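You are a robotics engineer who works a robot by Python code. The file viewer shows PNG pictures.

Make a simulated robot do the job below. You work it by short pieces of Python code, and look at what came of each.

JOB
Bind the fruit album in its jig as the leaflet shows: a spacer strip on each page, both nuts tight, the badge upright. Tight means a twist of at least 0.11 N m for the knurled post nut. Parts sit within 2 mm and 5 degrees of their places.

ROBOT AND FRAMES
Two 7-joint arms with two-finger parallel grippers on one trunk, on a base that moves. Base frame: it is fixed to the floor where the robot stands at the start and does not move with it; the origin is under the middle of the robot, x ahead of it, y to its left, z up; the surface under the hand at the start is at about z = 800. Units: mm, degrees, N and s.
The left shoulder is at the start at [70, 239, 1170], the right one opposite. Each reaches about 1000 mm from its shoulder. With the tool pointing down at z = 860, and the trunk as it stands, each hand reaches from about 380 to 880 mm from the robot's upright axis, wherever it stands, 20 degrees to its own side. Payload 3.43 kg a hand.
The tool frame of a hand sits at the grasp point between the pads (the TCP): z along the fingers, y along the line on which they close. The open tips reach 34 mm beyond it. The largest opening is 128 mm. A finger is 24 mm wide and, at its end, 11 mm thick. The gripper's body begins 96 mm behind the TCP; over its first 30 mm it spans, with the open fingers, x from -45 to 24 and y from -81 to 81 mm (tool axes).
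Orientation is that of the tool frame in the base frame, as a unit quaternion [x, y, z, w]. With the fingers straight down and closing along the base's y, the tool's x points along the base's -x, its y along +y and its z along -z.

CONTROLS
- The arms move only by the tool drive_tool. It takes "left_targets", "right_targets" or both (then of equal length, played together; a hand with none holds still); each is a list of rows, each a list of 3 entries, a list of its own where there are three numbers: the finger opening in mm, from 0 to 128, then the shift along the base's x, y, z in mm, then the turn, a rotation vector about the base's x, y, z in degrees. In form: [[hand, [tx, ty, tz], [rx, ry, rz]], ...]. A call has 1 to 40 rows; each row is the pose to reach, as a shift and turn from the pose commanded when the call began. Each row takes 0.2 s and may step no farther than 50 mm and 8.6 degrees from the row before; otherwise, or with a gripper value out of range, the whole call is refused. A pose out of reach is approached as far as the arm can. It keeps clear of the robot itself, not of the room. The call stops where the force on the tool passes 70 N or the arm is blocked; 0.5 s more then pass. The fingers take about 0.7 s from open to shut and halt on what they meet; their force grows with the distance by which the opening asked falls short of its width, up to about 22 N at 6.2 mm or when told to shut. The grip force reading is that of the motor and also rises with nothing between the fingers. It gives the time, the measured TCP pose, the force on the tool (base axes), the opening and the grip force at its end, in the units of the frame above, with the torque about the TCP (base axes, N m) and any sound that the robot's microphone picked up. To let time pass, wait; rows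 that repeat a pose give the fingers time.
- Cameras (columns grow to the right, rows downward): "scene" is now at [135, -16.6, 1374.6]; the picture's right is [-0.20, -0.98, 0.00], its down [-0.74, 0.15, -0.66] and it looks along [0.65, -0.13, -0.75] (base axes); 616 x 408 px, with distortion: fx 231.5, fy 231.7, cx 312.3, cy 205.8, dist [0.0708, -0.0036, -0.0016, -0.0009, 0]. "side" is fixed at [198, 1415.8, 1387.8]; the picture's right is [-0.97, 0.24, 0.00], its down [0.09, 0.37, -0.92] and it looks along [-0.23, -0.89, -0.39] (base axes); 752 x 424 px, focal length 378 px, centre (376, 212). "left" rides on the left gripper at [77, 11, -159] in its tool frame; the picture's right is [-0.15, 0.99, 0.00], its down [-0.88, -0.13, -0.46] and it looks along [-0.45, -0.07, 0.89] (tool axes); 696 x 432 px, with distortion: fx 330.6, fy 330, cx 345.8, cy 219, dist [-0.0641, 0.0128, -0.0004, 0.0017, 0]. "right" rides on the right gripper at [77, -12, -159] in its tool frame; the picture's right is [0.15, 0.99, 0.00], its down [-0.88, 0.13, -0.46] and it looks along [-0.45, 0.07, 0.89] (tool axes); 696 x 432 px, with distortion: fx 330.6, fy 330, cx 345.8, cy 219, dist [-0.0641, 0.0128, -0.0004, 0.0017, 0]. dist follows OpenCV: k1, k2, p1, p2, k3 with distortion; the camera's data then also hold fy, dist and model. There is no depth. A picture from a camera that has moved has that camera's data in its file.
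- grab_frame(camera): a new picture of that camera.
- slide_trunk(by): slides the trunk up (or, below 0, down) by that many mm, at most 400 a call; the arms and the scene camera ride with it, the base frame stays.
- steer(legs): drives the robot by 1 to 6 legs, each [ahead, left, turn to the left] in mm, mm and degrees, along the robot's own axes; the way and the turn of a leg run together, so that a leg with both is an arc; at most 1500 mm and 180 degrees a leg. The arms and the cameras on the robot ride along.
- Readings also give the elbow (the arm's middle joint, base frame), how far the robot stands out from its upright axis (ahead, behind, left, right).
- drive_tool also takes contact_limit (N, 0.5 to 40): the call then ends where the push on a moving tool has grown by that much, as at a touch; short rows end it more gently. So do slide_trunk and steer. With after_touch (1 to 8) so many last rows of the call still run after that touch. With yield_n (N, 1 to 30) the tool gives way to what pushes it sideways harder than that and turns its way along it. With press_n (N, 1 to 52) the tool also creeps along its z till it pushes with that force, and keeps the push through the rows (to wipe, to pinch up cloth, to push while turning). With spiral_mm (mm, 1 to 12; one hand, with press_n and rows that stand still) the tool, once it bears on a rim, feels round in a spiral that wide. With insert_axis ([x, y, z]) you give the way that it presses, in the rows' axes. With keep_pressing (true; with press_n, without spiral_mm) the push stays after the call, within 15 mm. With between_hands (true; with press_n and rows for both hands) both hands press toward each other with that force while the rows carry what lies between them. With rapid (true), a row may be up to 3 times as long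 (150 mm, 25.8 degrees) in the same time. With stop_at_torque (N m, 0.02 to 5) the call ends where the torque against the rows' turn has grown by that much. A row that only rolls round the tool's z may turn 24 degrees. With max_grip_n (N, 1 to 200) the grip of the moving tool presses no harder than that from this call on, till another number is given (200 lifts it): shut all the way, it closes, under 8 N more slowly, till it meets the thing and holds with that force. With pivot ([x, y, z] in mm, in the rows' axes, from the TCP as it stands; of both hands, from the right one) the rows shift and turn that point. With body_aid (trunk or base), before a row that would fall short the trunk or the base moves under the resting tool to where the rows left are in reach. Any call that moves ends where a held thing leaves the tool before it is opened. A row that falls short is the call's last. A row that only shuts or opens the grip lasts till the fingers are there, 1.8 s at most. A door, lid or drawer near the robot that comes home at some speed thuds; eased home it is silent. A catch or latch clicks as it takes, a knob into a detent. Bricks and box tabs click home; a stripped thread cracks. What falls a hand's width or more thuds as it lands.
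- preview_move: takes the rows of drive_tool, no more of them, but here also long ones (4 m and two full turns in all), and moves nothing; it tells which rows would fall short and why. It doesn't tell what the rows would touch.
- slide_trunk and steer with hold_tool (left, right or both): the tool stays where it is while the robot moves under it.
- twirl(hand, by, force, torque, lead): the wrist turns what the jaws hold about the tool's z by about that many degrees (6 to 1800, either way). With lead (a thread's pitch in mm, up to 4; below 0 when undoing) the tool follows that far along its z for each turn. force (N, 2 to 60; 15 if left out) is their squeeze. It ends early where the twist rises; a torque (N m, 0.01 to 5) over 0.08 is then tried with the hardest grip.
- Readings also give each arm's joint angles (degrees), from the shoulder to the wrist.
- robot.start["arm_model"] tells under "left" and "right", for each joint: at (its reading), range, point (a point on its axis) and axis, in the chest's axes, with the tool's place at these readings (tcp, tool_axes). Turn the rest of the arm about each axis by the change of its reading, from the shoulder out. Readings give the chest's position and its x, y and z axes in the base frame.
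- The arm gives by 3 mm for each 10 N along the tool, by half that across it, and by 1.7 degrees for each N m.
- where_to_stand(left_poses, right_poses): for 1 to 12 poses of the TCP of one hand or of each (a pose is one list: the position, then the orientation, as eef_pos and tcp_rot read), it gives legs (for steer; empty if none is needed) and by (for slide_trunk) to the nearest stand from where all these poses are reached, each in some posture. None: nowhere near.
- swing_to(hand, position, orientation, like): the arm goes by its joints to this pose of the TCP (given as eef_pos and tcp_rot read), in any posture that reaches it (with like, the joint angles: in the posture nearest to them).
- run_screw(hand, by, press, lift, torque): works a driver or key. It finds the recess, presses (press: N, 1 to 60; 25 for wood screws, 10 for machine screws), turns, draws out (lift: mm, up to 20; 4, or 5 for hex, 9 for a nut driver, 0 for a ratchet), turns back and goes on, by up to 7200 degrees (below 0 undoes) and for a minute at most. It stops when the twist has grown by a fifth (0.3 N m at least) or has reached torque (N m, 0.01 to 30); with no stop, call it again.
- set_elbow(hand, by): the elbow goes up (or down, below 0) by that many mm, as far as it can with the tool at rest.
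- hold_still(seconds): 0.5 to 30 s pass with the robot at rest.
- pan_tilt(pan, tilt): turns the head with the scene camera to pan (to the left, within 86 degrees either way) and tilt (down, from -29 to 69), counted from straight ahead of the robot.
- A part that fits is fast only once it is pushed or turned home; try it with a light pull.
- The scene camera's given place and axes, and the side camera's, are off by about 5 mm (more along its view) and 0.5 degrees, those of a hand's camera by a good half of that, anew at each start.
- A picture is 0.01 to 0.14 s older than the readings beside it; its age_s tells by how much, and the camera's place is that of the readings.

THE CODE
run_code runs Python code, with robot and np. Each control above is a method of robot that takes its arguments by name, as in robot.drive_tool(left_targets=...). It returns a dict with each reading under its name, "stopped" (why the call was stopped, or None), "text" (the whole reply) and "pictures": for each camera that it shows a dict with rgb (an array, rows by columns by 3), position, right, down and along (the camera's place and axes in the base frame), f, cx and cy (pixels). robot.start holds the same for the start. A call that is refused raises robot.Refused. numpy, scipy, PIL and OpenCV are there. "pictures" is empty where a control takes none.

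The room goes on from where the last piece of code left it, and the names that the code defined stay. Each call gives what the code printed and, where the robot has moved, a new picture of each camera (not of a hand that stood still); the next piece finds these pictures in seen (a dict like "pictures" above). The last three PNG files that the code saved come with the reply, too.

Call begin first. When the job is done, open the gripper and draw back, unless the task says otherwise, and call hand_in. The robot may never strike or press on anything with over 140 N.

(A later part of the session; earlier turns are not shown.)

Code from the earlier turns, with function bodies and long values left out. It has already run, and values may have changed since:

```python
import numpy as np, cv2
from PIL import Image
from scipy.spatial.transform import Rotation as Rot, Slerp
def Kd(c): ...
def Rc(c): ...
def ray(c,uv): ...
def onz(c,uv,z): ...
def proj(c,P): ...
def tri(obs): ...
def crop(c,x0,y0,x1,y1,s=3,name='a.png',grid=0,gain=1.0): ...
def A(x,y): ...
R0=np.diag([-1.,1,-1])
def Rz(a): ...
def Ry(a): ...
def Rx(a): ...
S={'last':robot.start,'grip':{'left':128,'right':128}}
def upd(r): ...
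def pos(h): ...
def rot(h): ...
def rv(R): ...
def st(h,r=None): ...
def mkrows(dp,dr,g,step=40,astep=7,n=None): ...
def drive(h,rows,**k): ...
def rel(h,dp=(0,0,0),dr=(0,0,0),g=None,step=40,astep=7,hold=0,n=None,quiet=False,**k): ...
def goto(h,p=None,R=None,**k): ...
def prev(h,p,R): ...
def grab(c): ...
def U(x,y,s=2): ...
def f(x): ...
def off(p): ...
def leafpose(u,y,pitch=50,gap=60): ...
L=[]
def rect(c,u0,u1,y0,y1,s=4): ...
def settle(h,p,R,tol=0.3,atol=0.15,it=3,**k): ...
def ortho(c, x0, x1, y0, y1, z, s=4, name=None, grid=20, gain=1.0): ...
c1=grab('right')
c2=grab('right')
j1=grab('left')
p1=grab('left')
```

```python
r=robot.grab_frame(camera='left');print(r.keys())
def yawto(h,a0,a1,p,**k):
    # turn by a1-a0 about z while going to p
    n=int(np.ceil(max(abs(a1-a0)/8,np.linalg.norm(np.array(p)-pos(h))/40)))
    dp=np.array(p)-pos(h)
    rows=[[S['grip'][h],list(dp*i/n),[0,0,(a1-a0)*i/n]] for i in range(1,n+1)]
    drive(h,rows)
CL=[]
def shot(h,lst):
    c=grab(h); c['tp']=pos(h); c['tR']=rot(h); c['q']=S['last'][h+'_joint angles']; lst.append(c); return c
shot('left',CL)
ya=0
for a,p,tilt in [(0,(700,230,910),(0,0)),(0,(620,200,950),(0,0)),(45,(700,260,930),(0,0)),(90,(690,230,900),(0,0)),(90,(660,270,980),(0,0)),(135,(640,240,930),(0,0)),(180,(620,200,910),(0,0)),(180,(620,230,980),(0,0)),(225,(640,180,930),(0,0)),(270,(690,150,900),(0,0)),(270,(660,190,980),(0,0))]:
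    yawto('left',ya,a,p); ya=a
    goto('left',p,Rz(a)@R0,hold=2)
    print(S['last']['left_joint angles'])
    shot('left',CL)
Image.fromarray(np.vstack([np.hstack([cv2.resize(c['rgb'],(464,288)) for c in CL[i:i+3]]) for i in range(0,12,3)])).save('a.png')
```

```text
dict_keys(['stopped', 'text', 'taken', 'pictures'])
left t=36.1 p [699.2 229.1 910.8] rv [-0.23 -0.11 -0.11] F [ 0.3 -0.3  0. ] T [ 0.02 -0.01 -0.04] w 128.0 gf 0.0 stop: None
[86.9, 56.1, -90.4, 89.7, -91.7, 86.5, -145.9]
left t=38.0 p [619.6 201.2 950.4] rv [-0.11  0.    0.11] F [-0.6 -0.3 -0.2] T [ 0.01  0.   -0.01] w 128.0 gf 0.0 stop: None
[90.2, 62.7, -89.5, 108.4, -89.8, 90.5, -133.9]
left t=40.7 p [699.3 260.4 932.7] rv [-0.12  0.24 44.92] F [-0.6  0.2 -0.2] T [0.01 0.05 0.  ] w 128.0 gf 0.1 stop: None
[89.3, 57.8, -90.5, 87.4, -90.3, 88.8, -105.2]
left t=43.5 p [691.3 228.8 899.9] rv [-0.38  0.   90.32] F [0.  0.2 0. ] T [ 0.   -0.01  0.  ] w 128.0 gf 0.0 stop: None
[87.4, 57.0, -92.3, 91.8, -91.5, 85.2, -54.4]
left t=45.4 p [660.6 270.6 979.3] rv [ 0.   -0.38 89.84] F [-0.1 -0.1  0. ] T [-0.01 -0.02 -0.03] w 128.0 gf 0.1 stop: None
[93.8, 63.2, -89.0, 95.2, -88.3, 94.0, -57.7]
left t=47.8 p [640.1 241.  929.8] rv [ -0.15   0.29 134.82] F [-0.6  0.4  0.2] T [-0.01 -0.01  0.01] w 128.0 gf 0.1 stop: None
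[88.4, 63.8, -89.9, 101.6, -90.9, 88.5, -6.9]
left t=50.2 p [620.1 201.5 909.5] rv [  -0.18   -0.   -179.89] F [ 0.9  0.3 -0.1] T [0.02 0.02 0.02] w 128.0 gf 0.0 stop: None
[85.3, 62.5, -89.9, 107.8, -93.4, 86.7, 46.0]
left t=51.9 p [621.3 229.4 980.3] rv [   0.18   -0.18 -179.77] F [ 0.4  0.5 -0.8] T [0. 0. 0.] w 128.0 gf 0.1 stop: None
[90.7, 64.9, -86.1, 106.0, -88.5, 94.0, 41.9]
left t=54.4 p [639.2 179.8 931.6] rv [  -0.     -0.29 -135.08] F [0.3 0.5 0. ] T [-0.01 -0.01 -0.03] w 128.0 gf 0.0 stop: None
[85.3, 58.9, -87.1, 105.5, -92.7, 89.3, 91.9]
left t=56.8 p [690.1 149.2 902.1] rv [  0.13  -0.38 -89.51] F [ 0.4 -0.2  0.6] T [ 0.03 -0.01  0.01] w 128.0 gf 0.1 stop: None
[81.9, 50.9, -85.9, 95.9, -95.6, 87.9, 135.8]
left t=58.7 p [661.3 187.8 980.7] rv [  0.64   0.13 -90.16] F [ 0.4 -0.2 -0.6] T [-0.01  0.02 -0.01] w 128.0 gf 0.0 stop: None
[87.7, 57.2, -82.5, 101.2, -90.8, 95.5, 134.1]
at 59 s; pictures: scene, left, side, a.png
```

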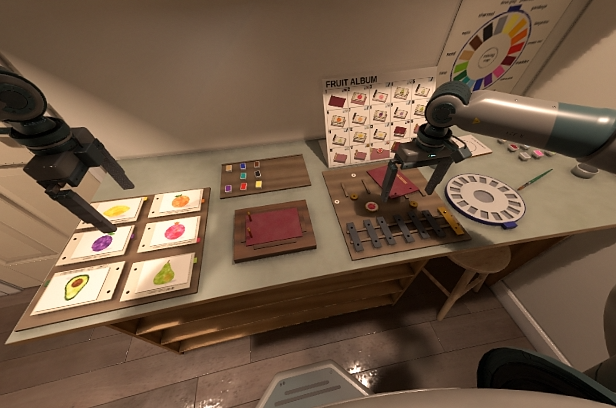

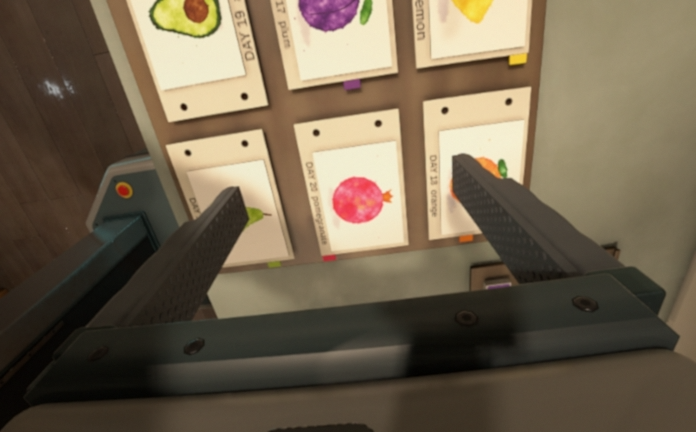

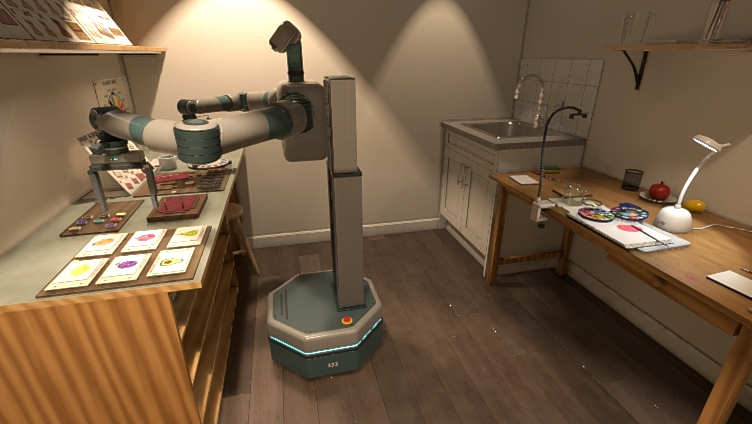

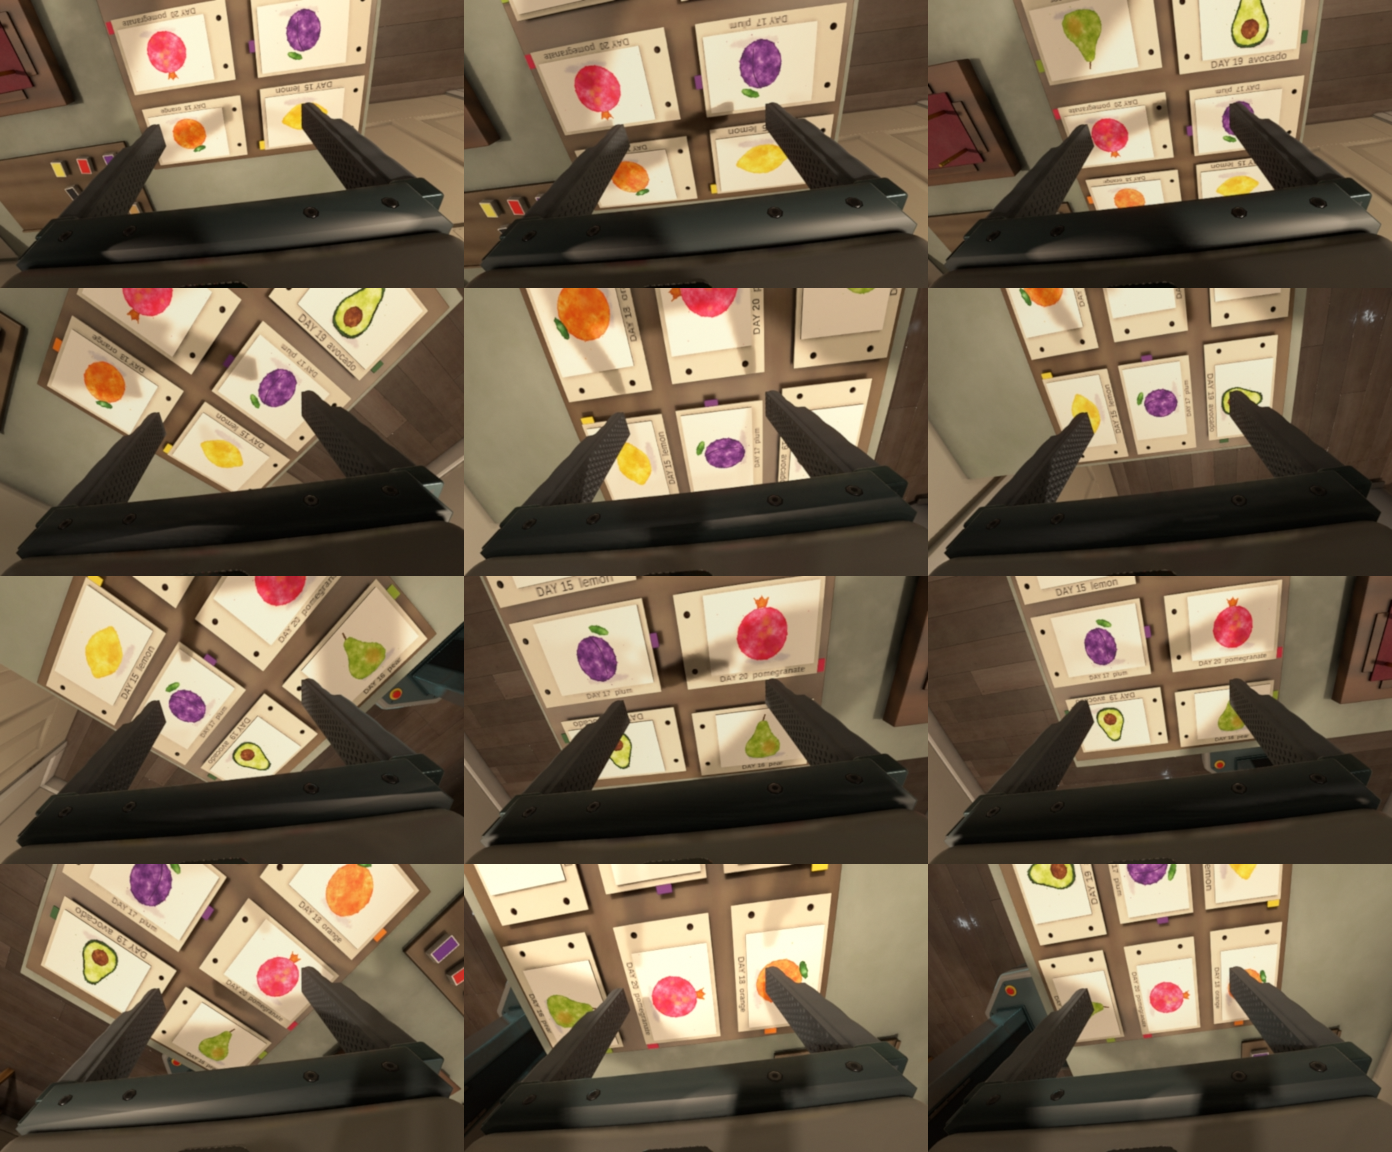

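```python
helpers3=r'''
from scipy.optimize import least_squares
from scipy import ndimage as ndi
def corr(c,x):
    d=dict(c); M=Rc(c); M2=M@Rot.from_rotvec(x[3:6],degrees=True).as_matrix()
    d['position']=np.array(c['position'])+M@x[:3]; d['right'],d['down'],d['along']=M2.T
    return d
def patch(c,p,half,s=6):
    n=int(2*half*s); g=(np.arange(n)+.5)/s-half
    xx,yy=np.meshgrid(p[0]-g,p[1]-g,indexing='ij')
    P=np.stack([xx,yy,np.full_like(xx,p[2])],-1).reshape(-1,3)
    m=proj(c,P).reshape(n,n,2).astype(np.float32)
    ok=m[...,0].min()>0 and m[...,1].min()>0 and m[...,0].max()<c['rgb'].shape[1]-1 and m[...,1].max()<c['rgb'].shape[0]-1
    return cv2.remap(c['rgb'],m[...,0],m[...,1],cv2.INTER_CUBIC),xx,yy,ok
def darkblob(c,p,half=9,amin=15,amax=55):
    im,xx,yy,ok=patch(c,p,half)
    if not ok: return None
    g=im.astype(float).mean(2); bg=np.percentile(g,70); lo=g.min()
    if bg-lo<50 or bg<110: return None
    lab,n=ndi.label(g<(bg+lo)/2)
    best=None
    for i in range(1,n+1):
        m=lab==i; a=m.sum()/36
        if amin<a<amax and not (m[0].any() or m[-1].any() or m[:,0].any() or m[:,-1].any()):
            best=np.array([xx[m].mean(),yy[m].mean(),p[2]])
    return best
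def bundle(cams,obs,P0,x0=None,w=(3,0.3)):
    # obs: (cam index, point index, uv)
    P0=np.array(P0,float); x0=np.zeros(6) if x0 is None else x0
    by={}
    for i,j,uv in obs: by.setdefault(i,[]).append((j,uv))
    def f(v):
        P=v[6:].reshape(-1,3); out=[]
        for i,l in by.items():
            out.append((proj(corr(cams[i],v[:6]),P[[j for j,_ in l]])-np.array([u for _,u in l])).ravel())
        return np.r_[np.concatenate(out),0.3*v[:3]/w[0],0.3*v[3:6]/w[1],1e-3*(P-P0).ravel()]
    s=least_squares(f,np.r_[x0,P0.ravel()],loss='soft_l1',f_scale=0.5)
    res=s.fun[:2*len(obs)].reshape(-1,2)
    k=0;per={}
    for i,l in by.items(): per[i]=res[k:k+len(l)];k+=len(l)
    cov=np.linalg.inv(s.jac.T@s.jac)*res.var()
    return s.x[:6],s.x[6:].reshape(-1,3),per,np.sqrt(np.diag(cov))[:6]
'''
open('/workdir/h3.py','w').write(helpers3); exec(helpers3)
ortho(CL[2],470,720,20,420,820,3,'a.png')
G=[]
for x,y in [(819.5,203.3),(757.3,203.3),(691.5,200.2),(629.5,200.3),(753.5,390.2),(815.5,390.2),(694.3,389),(632.3,389)]:
    G.append(onz(p1,proj(p1,np.array([x,y,808.])),820))
for uv in [(184,107),(244,96),(188,153),(245,143)]:
    G.append(onz(CL[-1],uv,820))
G=np.array(G);print(G)
obs=[]
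for i,c in enumerate(CL):
    for j,g in enumerate(G):
        b=darkblob(c,g)
        if b is not None: obs.append((i,j,proj(c,b)))
print(len(obs))
xl,PG,per,sd_=bundle(CL,obs,G)
print(xl,sd_);print(PG)
for i in per: print(i,len(per[i]),per[i].mean(0),per[i].std(0))
print([round(np.linalg.norm(PG[i]-PG[i+1]),2) for i in range(0,12,2)])
```

```text
[[813.38 203.63 820.  ]
 [753.44 203.63 820.  ]
 [690.03 200.65 820.  ]
 [630.29 200.74 820.  ]
 [749.78 383.74 820.  ]
 [809.52 383.74 820.  ]
 [692.73 382.58 820.  ]
 [632.98 382.58 820.  ]
 [514.15 245.01 820.  ]
 [573.42 245.01 820.  ]
 [502.49 201.84 820.  ]
 [562.31 202.26 820.  ]]
81
[ 0.53  2.66  4.68  0.44 -0.17 -0.  ] [ 0.92  5.44 10.91  0.18  0.19  0.19]
[[815.05 203.29 819.06]
 [755.69 203.58 818.68]
 [693.13 200.6  817.48]
 [633.33 200.74 818.15]
 [750.87 379.76 822.27]
 [810.63 381.37 818.79]
 [695.29 378.72 822.98]
 [636.13 381.4  819.08]
 [513.25 245.08 816.73]
 [573.52 244.65 817.13]
 [501.11 201.8  815.84]
 [561.67 201.7  816.64]]
0 6 [0.62 1.13] [0.32 0.17]
1 6 [ 0.19 -0.49] [0.17 0.47]
2 5 [-0.16  0.34] [0.18 0.45]
3 5 [ 0.27 -0.3 ] [0.17 0.24]
4 8 [0.03 0.14] [0.59 0.14]
5 11 [-0.22 -0.12] [0.18 0.32]
6 8 [-0.66 -0.39] [0.28 0.53]
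7 7 [ 0.85 -0.17] [0.63 0.38]
8 4 [0.41 1.48] [0.01 0.08]
9 5 [-0.04  0.09] [0.18 0.22]
10 8 [-2.51  0.54] [0.27 0.22]
11 8 [ 0.54 -1.3 ] [0.49 0.25]
[np.float64(59.36), np.float64(59.8), np.float64(59.88), np.float64(59.34), np.float64(60.27), np.float64(60.56)]
at 59 s; pictures: a.png
```

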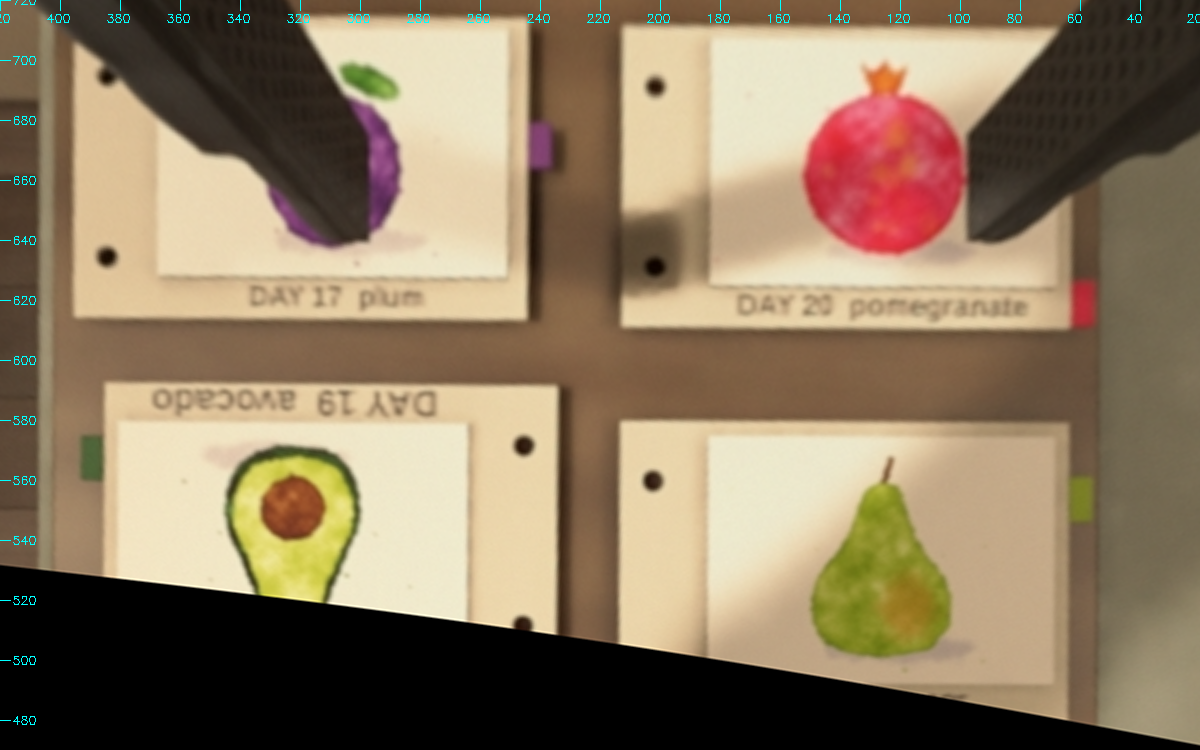

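```python
goto('left',(690,150,910),Rz(270)@R0,hold=3)
ref=grab('left'); pr=pos('left'); Rr=rot('left')
def shift(ref,c,box=(640,720,90,215),z=820):
    a=ortho(ref,*box,z,3,grid=0); d=dict(ref); d['rgb']=c['rgb']; b=ortho(d,*box,z,3,grid=0)
    a=cv2.cvtColor(a,cv2.COLOR_RGB2GRAY).astype(np.float32);b=cv2.cvtColor(b,cv2.COLOR_RGB2GRAY).astype(np.float32)
    a=a-cv2.GaussianBlur(a,(0,0),8);b=b-cv2.GaussianBlur(b,(0,0),8)
    sh,_=cv2.phaseCorrelate(a,b,cv2.createHanningWindow(a.shape[::-1],cv2.CV_32F))
    W=np.array([[1,0,sh[0]],[0,1,sh[1]]],np.float32)
    _,W=cv2.findTransformECC(a,b,W,cv2.MOTION_TRANSLATION,(3,100,1e-6),None,3)
    return np.array([W[1,2],W[0,2]])/3
cum=np.zeros(3)
for d in [(0,0,0),(0,0,0),(.3,0,0),(.3,0,0),(.3,0,0),(.3,0,0),(-.3,0,0),(-.3,0,0),(-.6,0,0),(0,.5,0),(0,.5,0),(0,-.5,0),(0,-.5,0),(3,0,0),(-3,0,0),(0,3,0),(0,-3,0),(0,0,20),(0,0,-20),(20,0,0),(-20,0,0)]:
    r=rel('left',d,hold=1,quiet=True);cum+=d
    c=r['pictures']['left']
    print(cum,'read',pos('left')-pr,rv(rot('left')@Rr.T),'cam',c['position']-ref['position'],'seen',shift(ref,c) if np.abs(cum).max()<10 else '',r['chest position'],r['time_s'])
```

```text
left t=60.0 p [688.4 150.6 910.9] rv [ -0.25   0.13 -90.08] F [-0.2  0.1 -0.4] T [ 0.01 -0.01 -0.02] w 128.0 gf 0.0 stop: None
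Traceback (most recent call last):
  File "code13", line 15, in <module>
    c=r['pictures']['left']
      ~~~~~~~~~~~~~^^^^^^^^
KeyError: 'left'
at 61 s; pictures: scene, left, side
```

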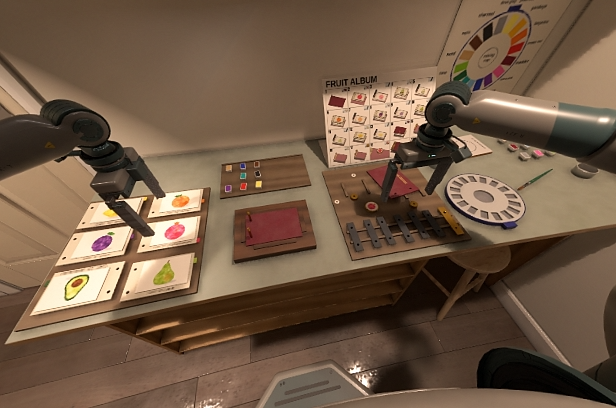

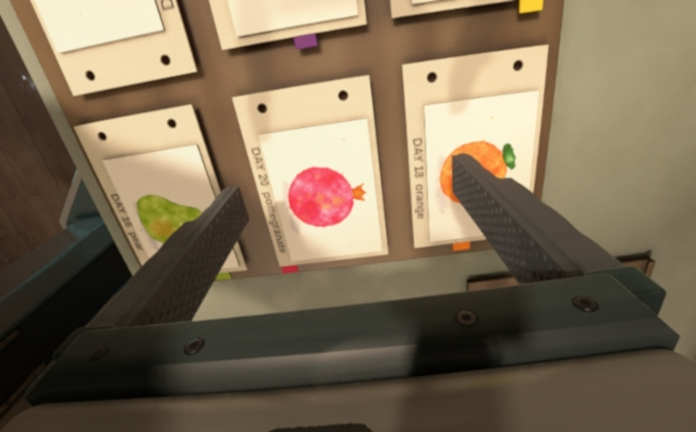

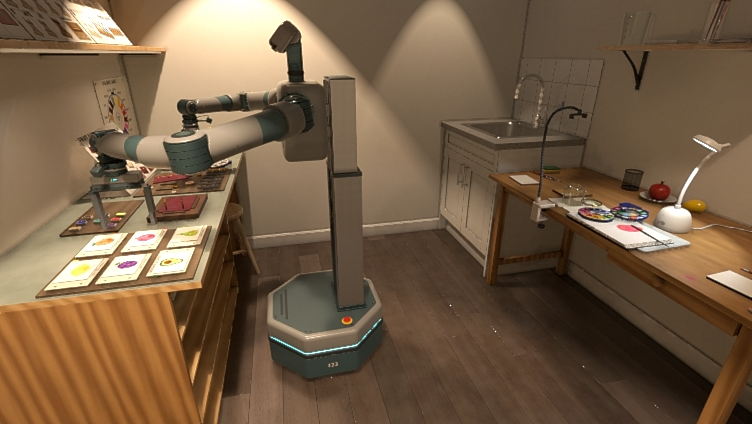

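```python
cum=np.zeros(3)
for d in [(0,0,0),(0,0,0),(.3,0,0),(.3,0,0),(.3,0,0),(.3,0,0),(-.3,0,0),(-.3,0,0),(-.6,0,0),(0,.5,0),(0,.5,0),(0,-.5,0),(0,-.5,0),(3,0,0),(-3,0,0),(0,3,0),(0,-3,0),(0,0,20),(0,0,-20),(20,0,0),(-20,0,0)]:
    r=rel('left',d,hold=1,quiet=True);cum+=d
    c=grab('left')
    print(cum,'read',pos('left')-pr,rv(rot('left')@Rr.T),'cam',c['position']-ref['position'],'seen',shift(ref,c) if np.abs(cum).max()<10 else '',r['chest position'],r['time_s'])
```

```text
[0. 0. 0.] read [ 0.1  0.  -0.1] [0. 0. 0.] cam [ 0.1  0.  -0.1] seen [ 0.06 -0.03] [63.0, -182.3, 1192.4] 61.0
[0. 0. 0.] read [ 0.1  0.  -0.1] [0. 0. 0.] cam [ 0.1  0.  -0.1] seen [ 0.08 -0.02] [63.0, -182.3, 1192.4] 61.5
[0.3 0.  0. ] read [-0.1  0.3 -0.7] [0. 0. 0.] cam [ 0.3 -0.7 -2.1] seen [ 0.04 -0.48] [63.0, -182.3, 1192.4] 62.1
[0.6 0.  0. ] read [ 0.8  0.2 -1.4] [0. 0. 0.] cam [ 1.6 -0.5 -2.3] seen [ 0.96 -0.76] [63.1, -182.3, 1192.4] 62.7
[0.9 0.  0. ] read [ 1.1  1.2 -1.9] [0. 0. 0.] cam [ 0.4  0.6 -1.3] seen [ 0.92 -0.01] [63.1, -182.3, 1192.4] 63.3
[1.2 0.  0. ] read [ 1.7  0.4 -1.7] [0. 0. 0.] cam [ 1.4 -1.2 -1. ] seen [ 1.72 -0.8 ] [63.1, -182.3, 1192.4] 63.8
[0.9 0.  0. ] read [ 0.7  0.2 -0.2] [0. 0. 0.] cam [ 2.   0.6 -1.1] seen [1.15 0.22] [63.0, -182.2, 1192.4] 64.5
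[0.6 0.  0. ] read [ 1.  -0.1 -0.2] [0. 0. 0.] cam [ 2.3  0.3 -1.1] seen [ 1.41 -0.05] [63.0, -182.3, 1192.4] 65.0
[-0.  0.  0.] read [0.2 0.1 0. ] [0. 0. 0.] cam [ 0.6  0.8 -0.9] seen [0.7  0.03] [63.0, -182.3, 1192.4] 65.5
[-0.   0.5  0. ] read [-0.1  0.9 -0.9] [0. 0. 0.] cam [ 0.6  0.9 -1. ] seen [0.45 0.15] [63.0, -182.3, 1192.4] 66.0
[-0.  1.  0.] read [-0.1  1.  -1. ] [0. 0. 0.] cam [ 0.6  1.  -1. ] seen [0.44 0.2 ] [63.0, -182.3, 1192.4] 66.5
[-0.   0.5  0. ] read [-0.1  1.  -0.9] [0. 0. 0.] cam [ 0.6  1.  -1. ] seen [0.46 0.19] [63.0, -182.3, 1192.4] 67.0
[-0.  0.  0.] read [ 0.2 -0.8 -0.6] [0. 0. 0.] cam [ 0.2  0.  -0.5] seen [ 0.33 -0.73] [63.0, -182.3, 1192.4] 67.6
[3. 0. 0.] read [ 2.4 -0.4 -0.8] [-0.    0.   -0.08] cam [ 3.3 -0.4 -0.2] seen [ 2.32 -0.74] [63.1, -182.3, 1192.4] 68.3
[0. 0. 0.] read [-0.5  0.4 -0.4] [ 0.24  0.08 -0.  ] cam [ 0.  -0.2 -1.3] seen [ 0.1  -0.45] [62.9, -182.2, 1192.4] 69.0
[0. 3. 0.] read [-1.1  3.9 -1. ] [ 0.24  0.08 -0.  ] cam [ 0.1  3.  -0.9] seen [-0.32  2.59] [63.0, -182.1, 1192.4] 69.6
[0. 0. 0.] read [ 0.1 -0.1 -0.9] [ 0.24  0.08 -0.  ] cam [ 1.4  0.9 -0.6] seen [ 0.29 -0.32] [63.1, -182.3, 1192.4] 70.2
[ 0.  0. 20.] read [-1.   0.6 20.1] [ 0.24  0.08 -0.  ] cam [-0.2  0.7 19.2] seen  [63.1, -182.2, 1192.4] 71.2
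[0. 0. 0.] read [-0.9  0.6 -1.1] [ 0.24  0.08 -0.  ] cam [ 0.5  0.7 -1.7] seen [-0.07  0.34] [63.1, -182.2, 1192.4] 72.0
[20.  0.  0.] read [21.1  2.4 -1.5] [ 0.16  0.16 -0.08] cam [21.1  0.5 -0.8] seen  [62.9, -182.1, 1192.9] 72.9
[0. 0. 0.] read [ 0.7 -1.  -2.3] [ 0.08  0.08 -0.  ] cam [ 1.5 -0.4 -0.9] seen [ 1.13 -0.98] [63.3, -182.4, 1192.9] 73.8
at 74 s; pictures: scene, side
```

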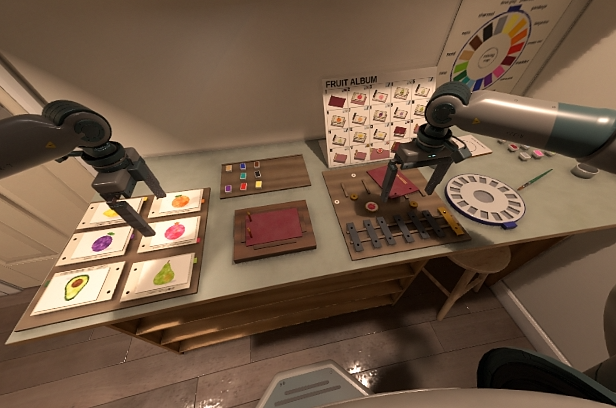

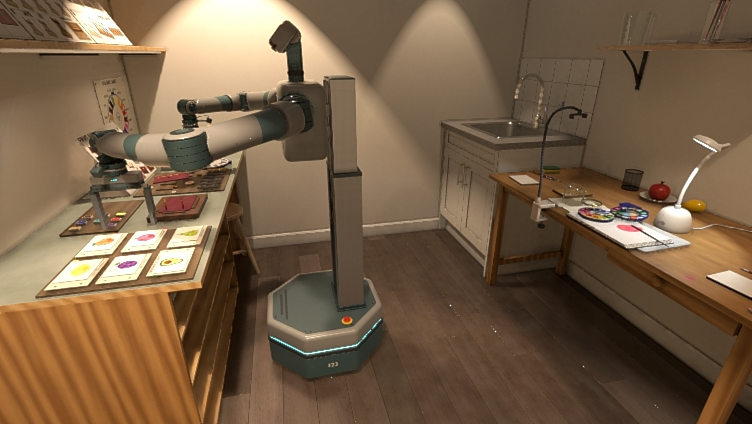

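```python
helpers4=r'''
def mount(lst):
    t=np.mean([c['tR'].T@(c['position']-c['tp']) for c in lst],0)
    R=Rot.from_matrix([c['tR'].T@Rc(c) for c in lst]).mean().as_matrix()
    return t,R
def fuse(c,mt):
    # mean of the camera's own data and the place that follows from the TCP reading
    d=dict(c); t,R=mt
    d['position']=(np.array(c['position'])+c['tp']+c['tR']@t)/2
    M=Rot.from_matrix([Rc(c),c['tR']@R]).mean().as_matrix()
    d['right'],d['down'],d['along']=M.T
    return d
def bundle2(cams,obs,P0,extra=None,sp=0.4,sa=0.08,spx=0.15,x0=None):
    P0=np.array(P0,float); n=len(cams); by={}
    for i,j,uv in obs: by.setdefault(i,[]).append((j,uv))
    idx={i:([j for j,_ in l],np.array([u for _,u in l])) for i,l in by.items()}
    def f(v):
        N=v[6:6+6*n].reshape(n,6); P=v[6+6*n:].reshape(-1,3); out=[]
        for i,(jj,uv) in idx.items():
            out.append((proj(corr(cams[i],v[:6]+N[i]),P[jj])-uv).ravel()/spx)
        e=extra(P) if extra else []
        return np.r_[np.concatenate(out),(N/np.array([sp]*3+[sa]*3)).ravel(),v[:3]/3,v[3:6]/.3,1e-2*(P-P0).ravel(),e]
    s=least_squares(f,np.r_[np.zeros(6) if x0 is None else x0,np.zeros(6*n),P0.ravel()],loss='soft_l1',f_scale=2,max_nfev=30)
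    res=s.fun[:2*len(obs)].reshape(-1,2)*spx
    cov=np.sqrt(np.diag(np.linalg.inv(s.jac.T@s.jac)))
    return dict(x=s.x[:6],N=s.x[6:6+6*n].reshape(n,6),P=s.x[6+6*n:].reshape(-1,3),res=res,sx=cov[:6],sP=cov[6+6*n:].reshape(-1,3))
'''
open('/workdir/h4.py','w').write(helpers4); exec(helpers4)
MT={'left':mount(CL)};print(MT)
print(np.std([c['tR'].T@(c['position']-c['tp']) for c in CL],0), np.std([rv(c['tR'].T@Rc(c)@MT['left'][1].T) for c in CL],0))
FL=[fuse(c,MT['left']) for c in CL]
B=bundle2(FL,obs,G,extra=lambda P:np.r_[(P[:,2]-P[:,2].mean())/.3,(np.linalg.norm(P[::2]-P[1::2],axis=1)-60)/.1])
print(B['x'],B['sx'],B['res'].std(0));print(B['N']);print(B['P'])
JL=[]
goto('left',(640,50,960),Rz(270)@R0,quiet=True)
for p in [(617,-120,920),(617,-170,915),(617,-60,915)]:
    goto('left',p,Rz(270)@R0,hold=2);print(S['last']['left_joint angles']);shot('left',JL)
crop(JL[0],200,30,500,250,4,'a.png',20);crop(JL[2],200,60,500,280,4,'b.png',20);
```

```text
{'left': (array([  76.94,   11.35, -159.45]), array([[-0.15, -0.88, -0.45],
       [ 0.99, -0.13, -0.07],
       [-0.  , -0.46,  0.89]]))}
[1.36 1.52 0.8 ] [0.08 0.08 0.09]
[ 1.51  2.15  1.02  0.03 -0.32 -0.1 ] [0.25 1.42 2.74 0.05 0.1  0.19] [0.06 0.07]
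[[ 0.14  0.27  0.   -0.03  0.03  0.03]
 [ 0.32 -0.08  0.4  -0.04  0.   -0.05]
 [-0.15  0.1  -0.25 -0.02 -0.   -0.02]
 [-0.12 -0.05  0.28 -0.   -0.    0.01]
 [ 0.14 -0.05  0.18  0.01  0.01  0.05]
 [ 0.05 -0.08 -0.96 -0.01 -0.02  0.02]
 [-0.36 -0.06 -0.19  0.02 -0.02 -0.05]
 [ 0.18 -0.14  0.38  0.06  0.03  0.03]
 [ 0.13  0.24  0.09 -0.05  0.03  0.  ]
 [-0.07 -0.11  0.28  0.01 -0.01  0.04]
 [-0.28  0.14  0.04 -0.01 -0.07 -0.03]
 [ 0.03 -0.13 -0.62  0.05 -0.   -0.04]]
[[816.39 202.64 820.55]
 [756.41 202.83 820.66]
 [693.15 199.78 820.54]
 [633.18 200.   820.51]
 [752.65 382.41 820.59]
 [812.65 382.25 820.55]
 [696.   381.44 820.52]
 [636.02 381.65 820.57]
 [513.61 243.88 820.58]
 [573.6  243.5  820.61]
 [501.86 200.74 820.57]
 [561.85 200.59 820.53]]
left t=76.9 p [ 616.7 -122.3  922. ] rv [ -0.  -0. -90.] F [ 0.1 -0.6 -0.4] T [ 0.01  0.   -0.01] w 128.0 gf 0.0 stop: None
[83.6, 25.3, -87.2, 106.6, -95.7, 91.6, 171.4]
left t=78.6 p [ 620.  -168.9  914. ] rv [ -0.    -0.13 -90.16] F [-0.2 -0.7  1.1] T [0.   0.02 0.03] w 128.0 gf 0.1 stop: None
[80.7, 19.0, -83.6, 102.5, -98.0, 95.0, 173.0]
left t=79.9 p [614.7 -59.  915.4] rv [ -0.13  -0.13 -90.16] F [-0.1 -0.3 -0.3] T [ 0.04  0.02 -0.01] w 128.0 gf 0.0 stop: None
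[79.8, 33.2, -82.2, 110.6, -97.4, 94.7, 166.8]
at 80 s; pictures: scene, left, side, a.png, b.png
```

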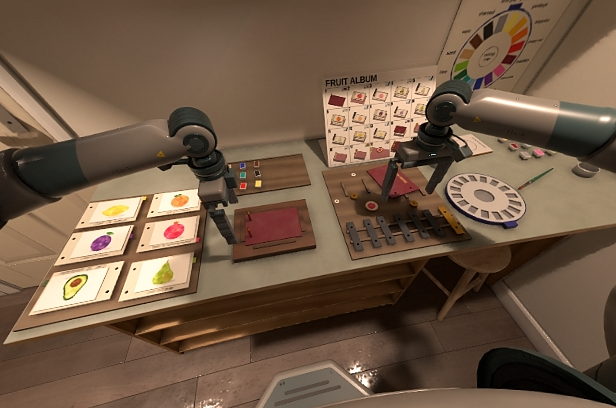

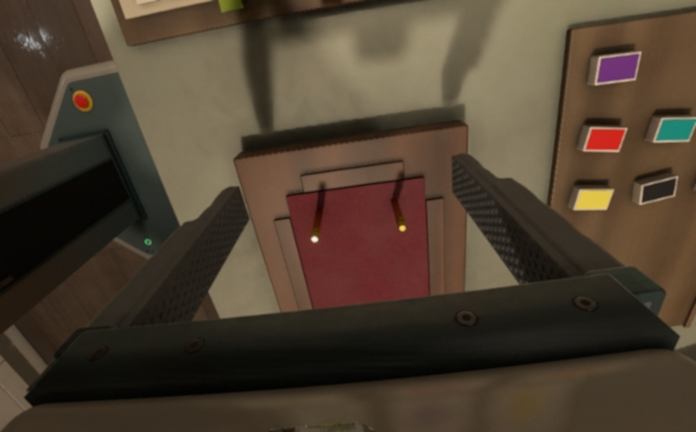

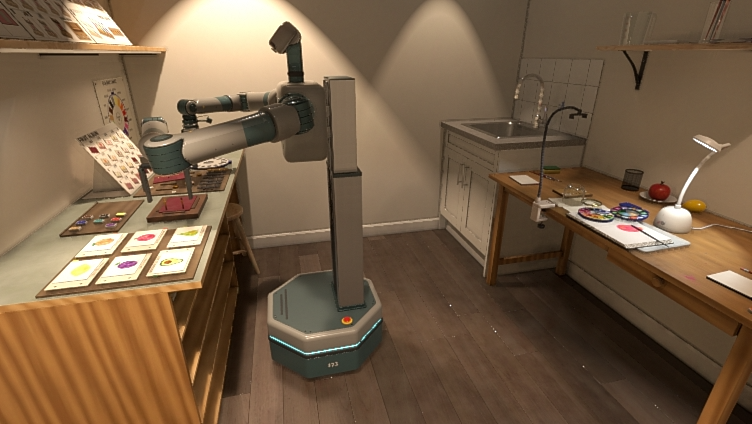

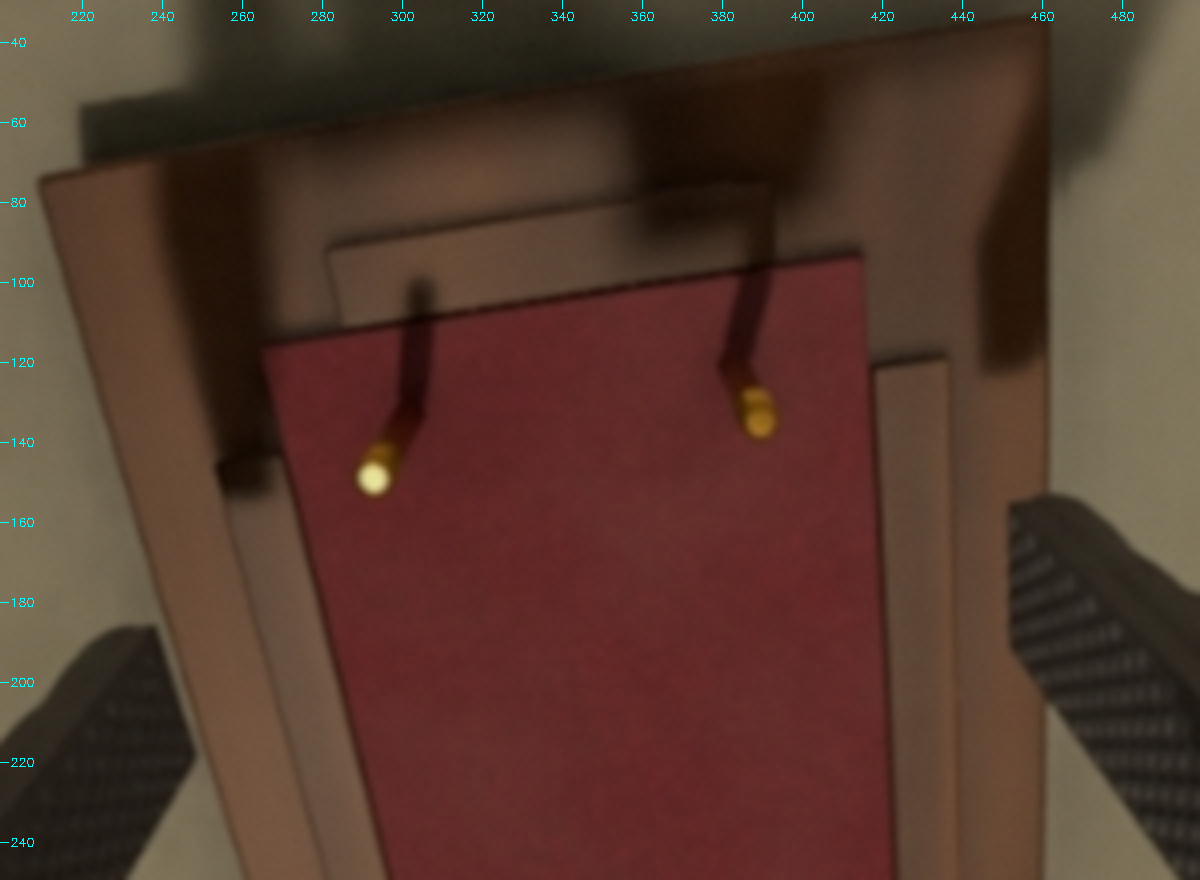

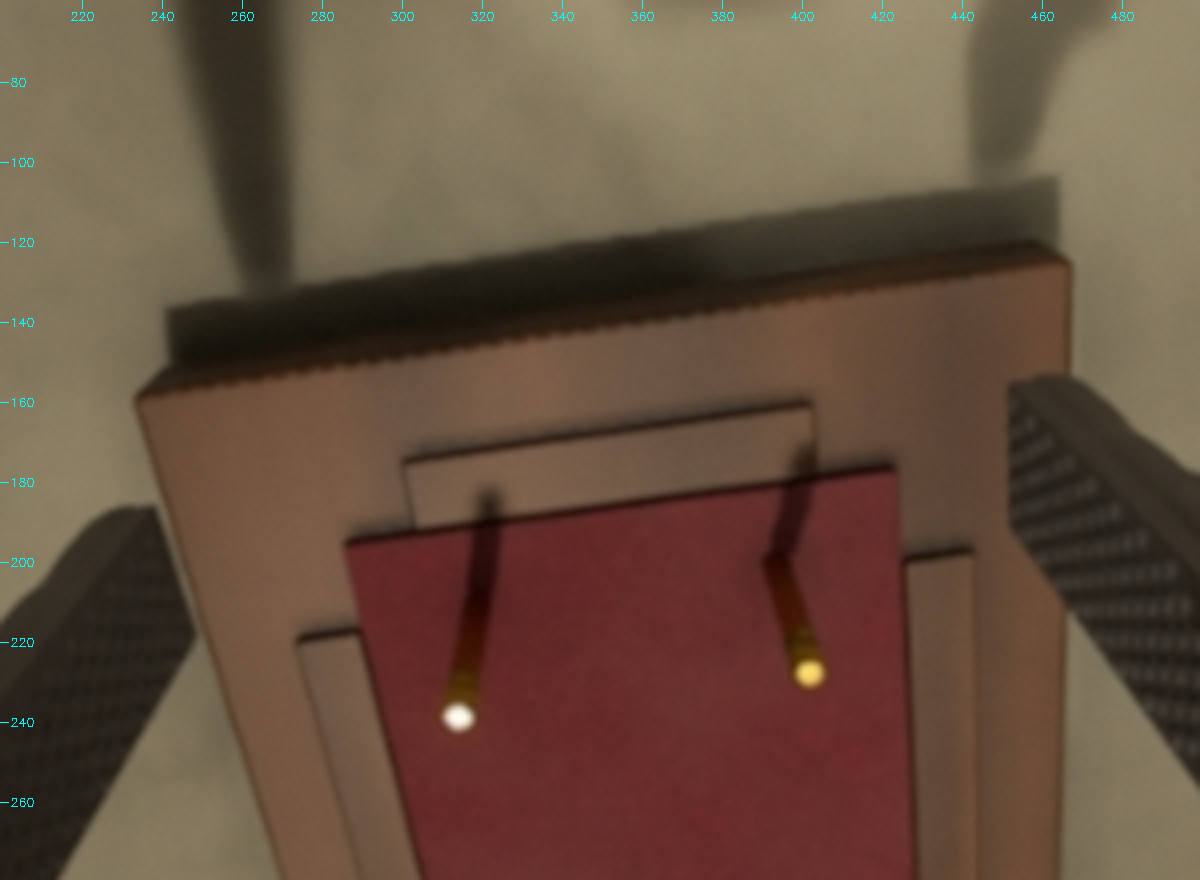

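```python
goto('left',(617,-120,930),Rz(270)@R0,hold=1);print(S['last']['left_joint angles'],S['last']['left_elbow'])
r=upd(robot.set_elbow(hand='left',by=120));print(r['text'])
for p in [(617,-155,920),(617,-155,900)]:
    goto('left',p,Rz(270)@R0,hold=2);print(S['last']['left_joint angles'],S['last']['left_elbow'],S['last']['chest position'])
    shot('left',JL)
```

```text
left t=81.0 p [ 618.7 -119.3  928.1] rv [ -0.13   0.25 -89.51] F [-0.5  0.5  0.5] T [0.01 0.01 0.  ] w 128.0 gf 0.1 stop: None
[81.1, 25.1, -81.8, 106.4, -96.6, 96.5, 171.1] [527.8, 204.5, 1130.4]
time_s: 82.1
left_eef_pos: [618.4, -119.0, 926.8]
left_tcp_rot: [0.704, 0.71, -0.001, -0.002]
left_force: [-0.1, 0.3, -0.1]
left_torque: [0.01, 0.04, 0.02]
left_grip_width: 128.0
left_gripper_force: 0.1
left_joint angles: [84.5, 25.4, -86.5, 106.4, -94.4, 92.5, 171.5]
left_elbow: [532.2, 207.6, 1154.7]
right_eef_pos: [601.1, -559.9, 922.2]
right_tcp_rot: [0.001, 1.0, 0.002, 0.0]
right_force: [-0.3, 0.0, -0.4]
right_torque: [0.0, -0.04, 0.0]
right_grip_width: 128.0
right_gripper_force: 0.1
right_joint angles: [78.9, 62.5, -80.2, 111.6, -94.9, 91.5, -131.7]
right_elbow: [350.3, -791.6, 1151.5]
trunk travel left (down, up): [-673.0, 267.0]
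robot x, y, heading: [57.5, -181.3, -0.7]
stands out: [641.0, 299.0, 458.0, 683.0]
chest position: [63.0, -183.7, 1190.5]
chest axes: [[1.0, -0.0065, -0.0041], [0.0065, 1.0, 0.0011], [0.0041, -0.0012, 1.0]]
head pan, tilt: [-11.3, 48.6]
left t=83.1 p [ 614.3 -153.4  920.9] rv [  0.25  -0.13 -90.  ] F [ 0.  -0.2 -0.9] T [-0.01 -0.01  0.01] w 128.0 gf 0.0 stop: None
[80.1, 20.7, -82.0, 104.7, -98.3, 96.6, 173.2] [537.0, 173.0, 1124.2] [62.6, -184.3, 1191.4]
left t=83.8 p [ 618.7 -157.8  900.3] rv [ -0.     0.38 -90.16] F [-0.7 -0.3 -0.2] T [-0.01 -0.02  0.  ] w 128.0 gf 0.1 stop: None
[78.6, 20.0, -83.0, 102.7, -99.7, 95.4, 171.9] [537.3, 168.0, 1114.9] [63.1, -183.1, 1191.5]
at 84 s; pictures: scene, left, side
```

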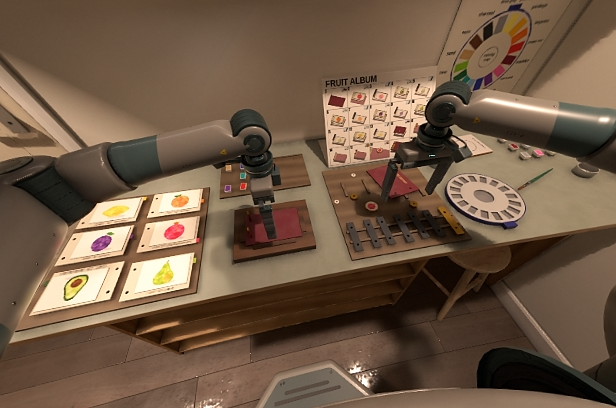

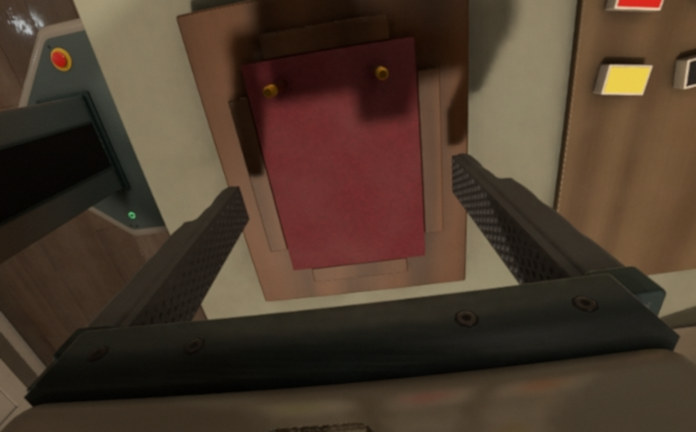

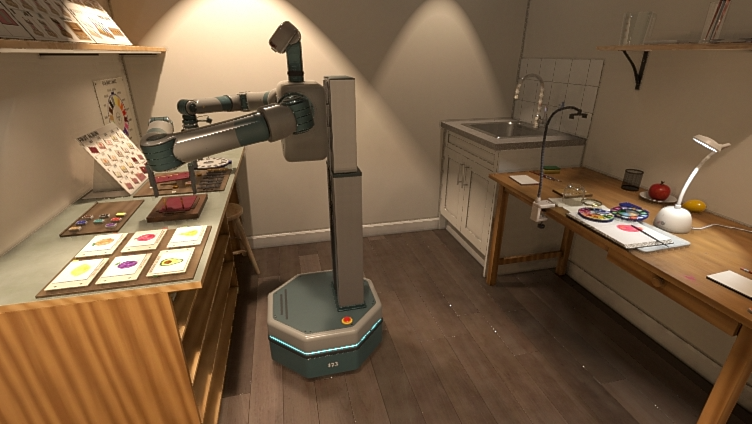

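```python
goto('left',(617,-120,990),Rz(265)@R0,quiet=True)
goto('left',(600,170,1000),Rz(265)@R0)
def fk(h,q):
    m=robot.start['arm_model'][h]; T=np.eye(4)
    for a,p,d in zip(m['axis'],m['point'],np.array(q)-m['at']):
        R=Rot.from_rotvec(np.array(a)/np.linalg.norm(a)*d,degrees=True).as_matrix(); A=np.eye(4);A[:3,:3]=R;A[:3,3]=p-R@np.array(p);T=T@A
    C=np.array(S['last']['chest axes']).T
    p=T[:3,:3]@m['tcp']+T[:3,3];R=T[:3,:3]@np.array(m['tool_axes']).T
    return C@p+S['last']['chest position'],Rot.from_matrix(C@R).as_matrix()
q0=np.array(S['last']['left_joint angles']);print(q0,fk('left',q0))
q1=q0.copy();q1[4]+=180;q1[5]*=-1;q1[6]-=180
for t in np.linspace(0,1,9):
    q=q0+(q1-q0)*t;p,R=fk('left',q);print(q,p,R[:,2])
```

```text
left t=87.6 p [ 599.8  169.8 1000.9] rv [ -0.13   0.26 -95.11] F [-0.8  0.2  0.4] T [ 0.01  0.03 -0.07] w 128.0 gf 0.1 stop: None
[ 85.4  60.7 -76.3 113.  -88.2 100.  137.7] (array([ 594.67,  171.26, 1002.15]), array([[ 0.08,  1.  , -0.  ],
       [ 1.  , -0.08,  0.  ],
       [ 0.  , -0.  , -1.  ]]))
[ 85.4  60.7 -76.3 113.  -88.2 100.  137.7] [ 594.67  171.26 1002.15] [-0.  0. -1.]
[ 85.4  60.7 -76.3 113.  -65.7  75.  115.2] [ 584.3    41.43 1041.25] [-0.05 -0.55 -0.83]
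[ 85.4  60.7 -76.3 113.  -43.2  50.   92.7] [ 597.84  -42.75 1138.35] [ 0.01 -0.91 -0.42]
[ 85.4  60.7 -76.3 113.  -20.7  25.   70.2] [ 654.19  -57.4  1237.26] [ 0.25 -0.97 -0.  ]
[ 85.4  60.7 -76.3 113.    1.8   0.   47.7] [ 736.63  -13.45 1278.52] [ 0.6  -0.78  0.17]
[ 85.4  60.7 -76.3 113.   24.3 -25.   25.2] [ 800.44   54.65 1237.03] [ 0.87 -0.49 -0.  ]
[ 85.4  60.7 -76.3 113.   46.8 -50.    2.7] [ 800.75  112.73 1138.04] [ 0.87 -0.25 -0.42]
[ 85.4  60.7 -76.3 113.   69.3 -75.  -19.8] [ 722.77  147.6  1041.08] [ 0.54 -0.1  -0.84]
[  85.4   60.7  -76.3  113.    91.8 -100.   -42.3] [ 594.63  171.4  1002.27] [-0.  0. -1.]
at 88 s; pictures: scene, left, side
```

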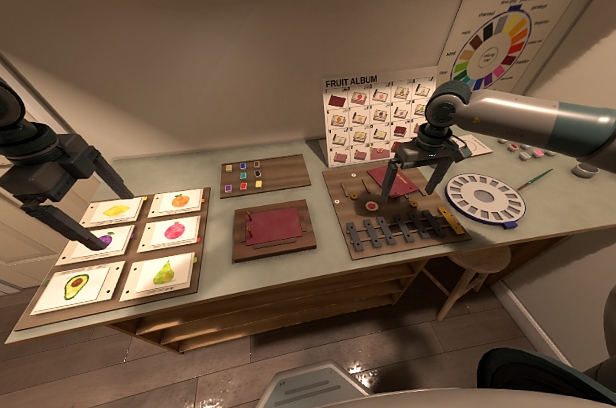

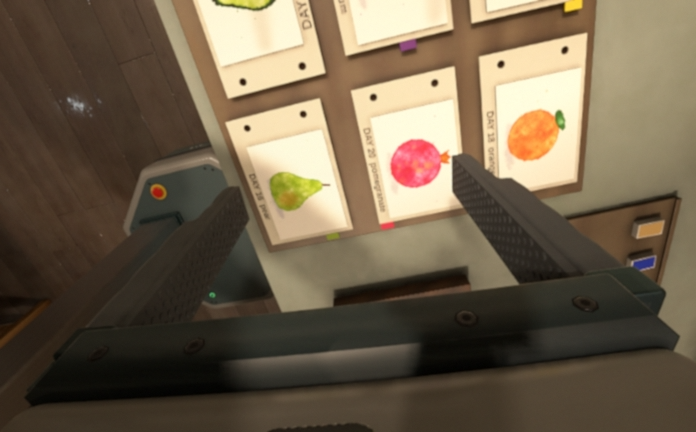

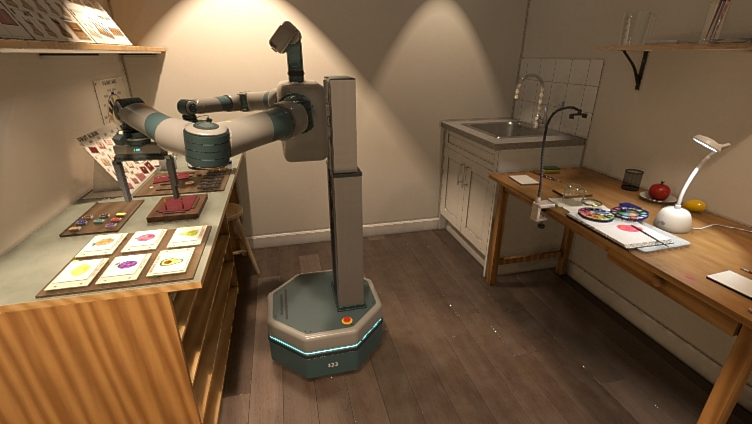

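```python
goto('left',(580,170,960),Rz(265)@R0)
q0=np.array(S['last']['left_joint angles'])
q1=q0.copy();q1[4]+=180;q1[5]*=-1;q1[6]-=180
for t in [0.35,0.68,1]:
    q=q0+(q1-q0)*t;p,R=fk('left',q)
    r=upd(robot.swing_to(hand='left',position=list(p),orientation=list(Rot.from_matrix(R).as_quat()),like=list(q)))
    st('left');print(q,r['left_joint angles'])
```

```text
left t=88.6 p [581.9 170.7 961.5] rv [  0.13  -0.13 -94.94] F [-0.2  1.   0.1] T [0.   0.02 0.02] w 128.0 gf 0.0 stop: None
left t=91.3 p [ 615.1  -58.1 1169.2] rv [-32.33 -91.39 -95.8 ] F [ 0.4  0.2 -0.9] T [ 0.02 -0.02  0.03] w 128.0 gf 0.1 stop: None
[ 81.2   63.1  -77.3  117.4  -28.7   28.77  76.3 ] [75.1, 63.0, -69.5, 118.5, -35.5, 30.2, 82.5]
left t=93.7 p [ 784.5   74.8 1152.5] rv [ 12.51 -80.93 -56.3 ] F [ 0.2 -0.5  0.2] T [ 0.04  0.01 -0.01] w 128.0 gf 0.0 stop: None
[ 81.2   63.1  -77.3  117.4   30.7  -34.52  16.9 ] [87.1, 64.0, -83.6, 118.1, 29.6, -33.4, 20.7]
left t=96.2 p [575.8 171.7 960. ] rv [  0.39  -0.64 -94.78] F [-0.1  0.5 -0.2] T [-0.01  0.    0.03] w 128.0 gf 0.1 stop: None
[ 81.2  63.1 -77.3 117.4  88.3 -95.9 -40.7] [80.4, 63.5, -75.0, 118.3, 88.7, -97.1, -40.2]
at 96 s; pictures: scene, left, side
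```

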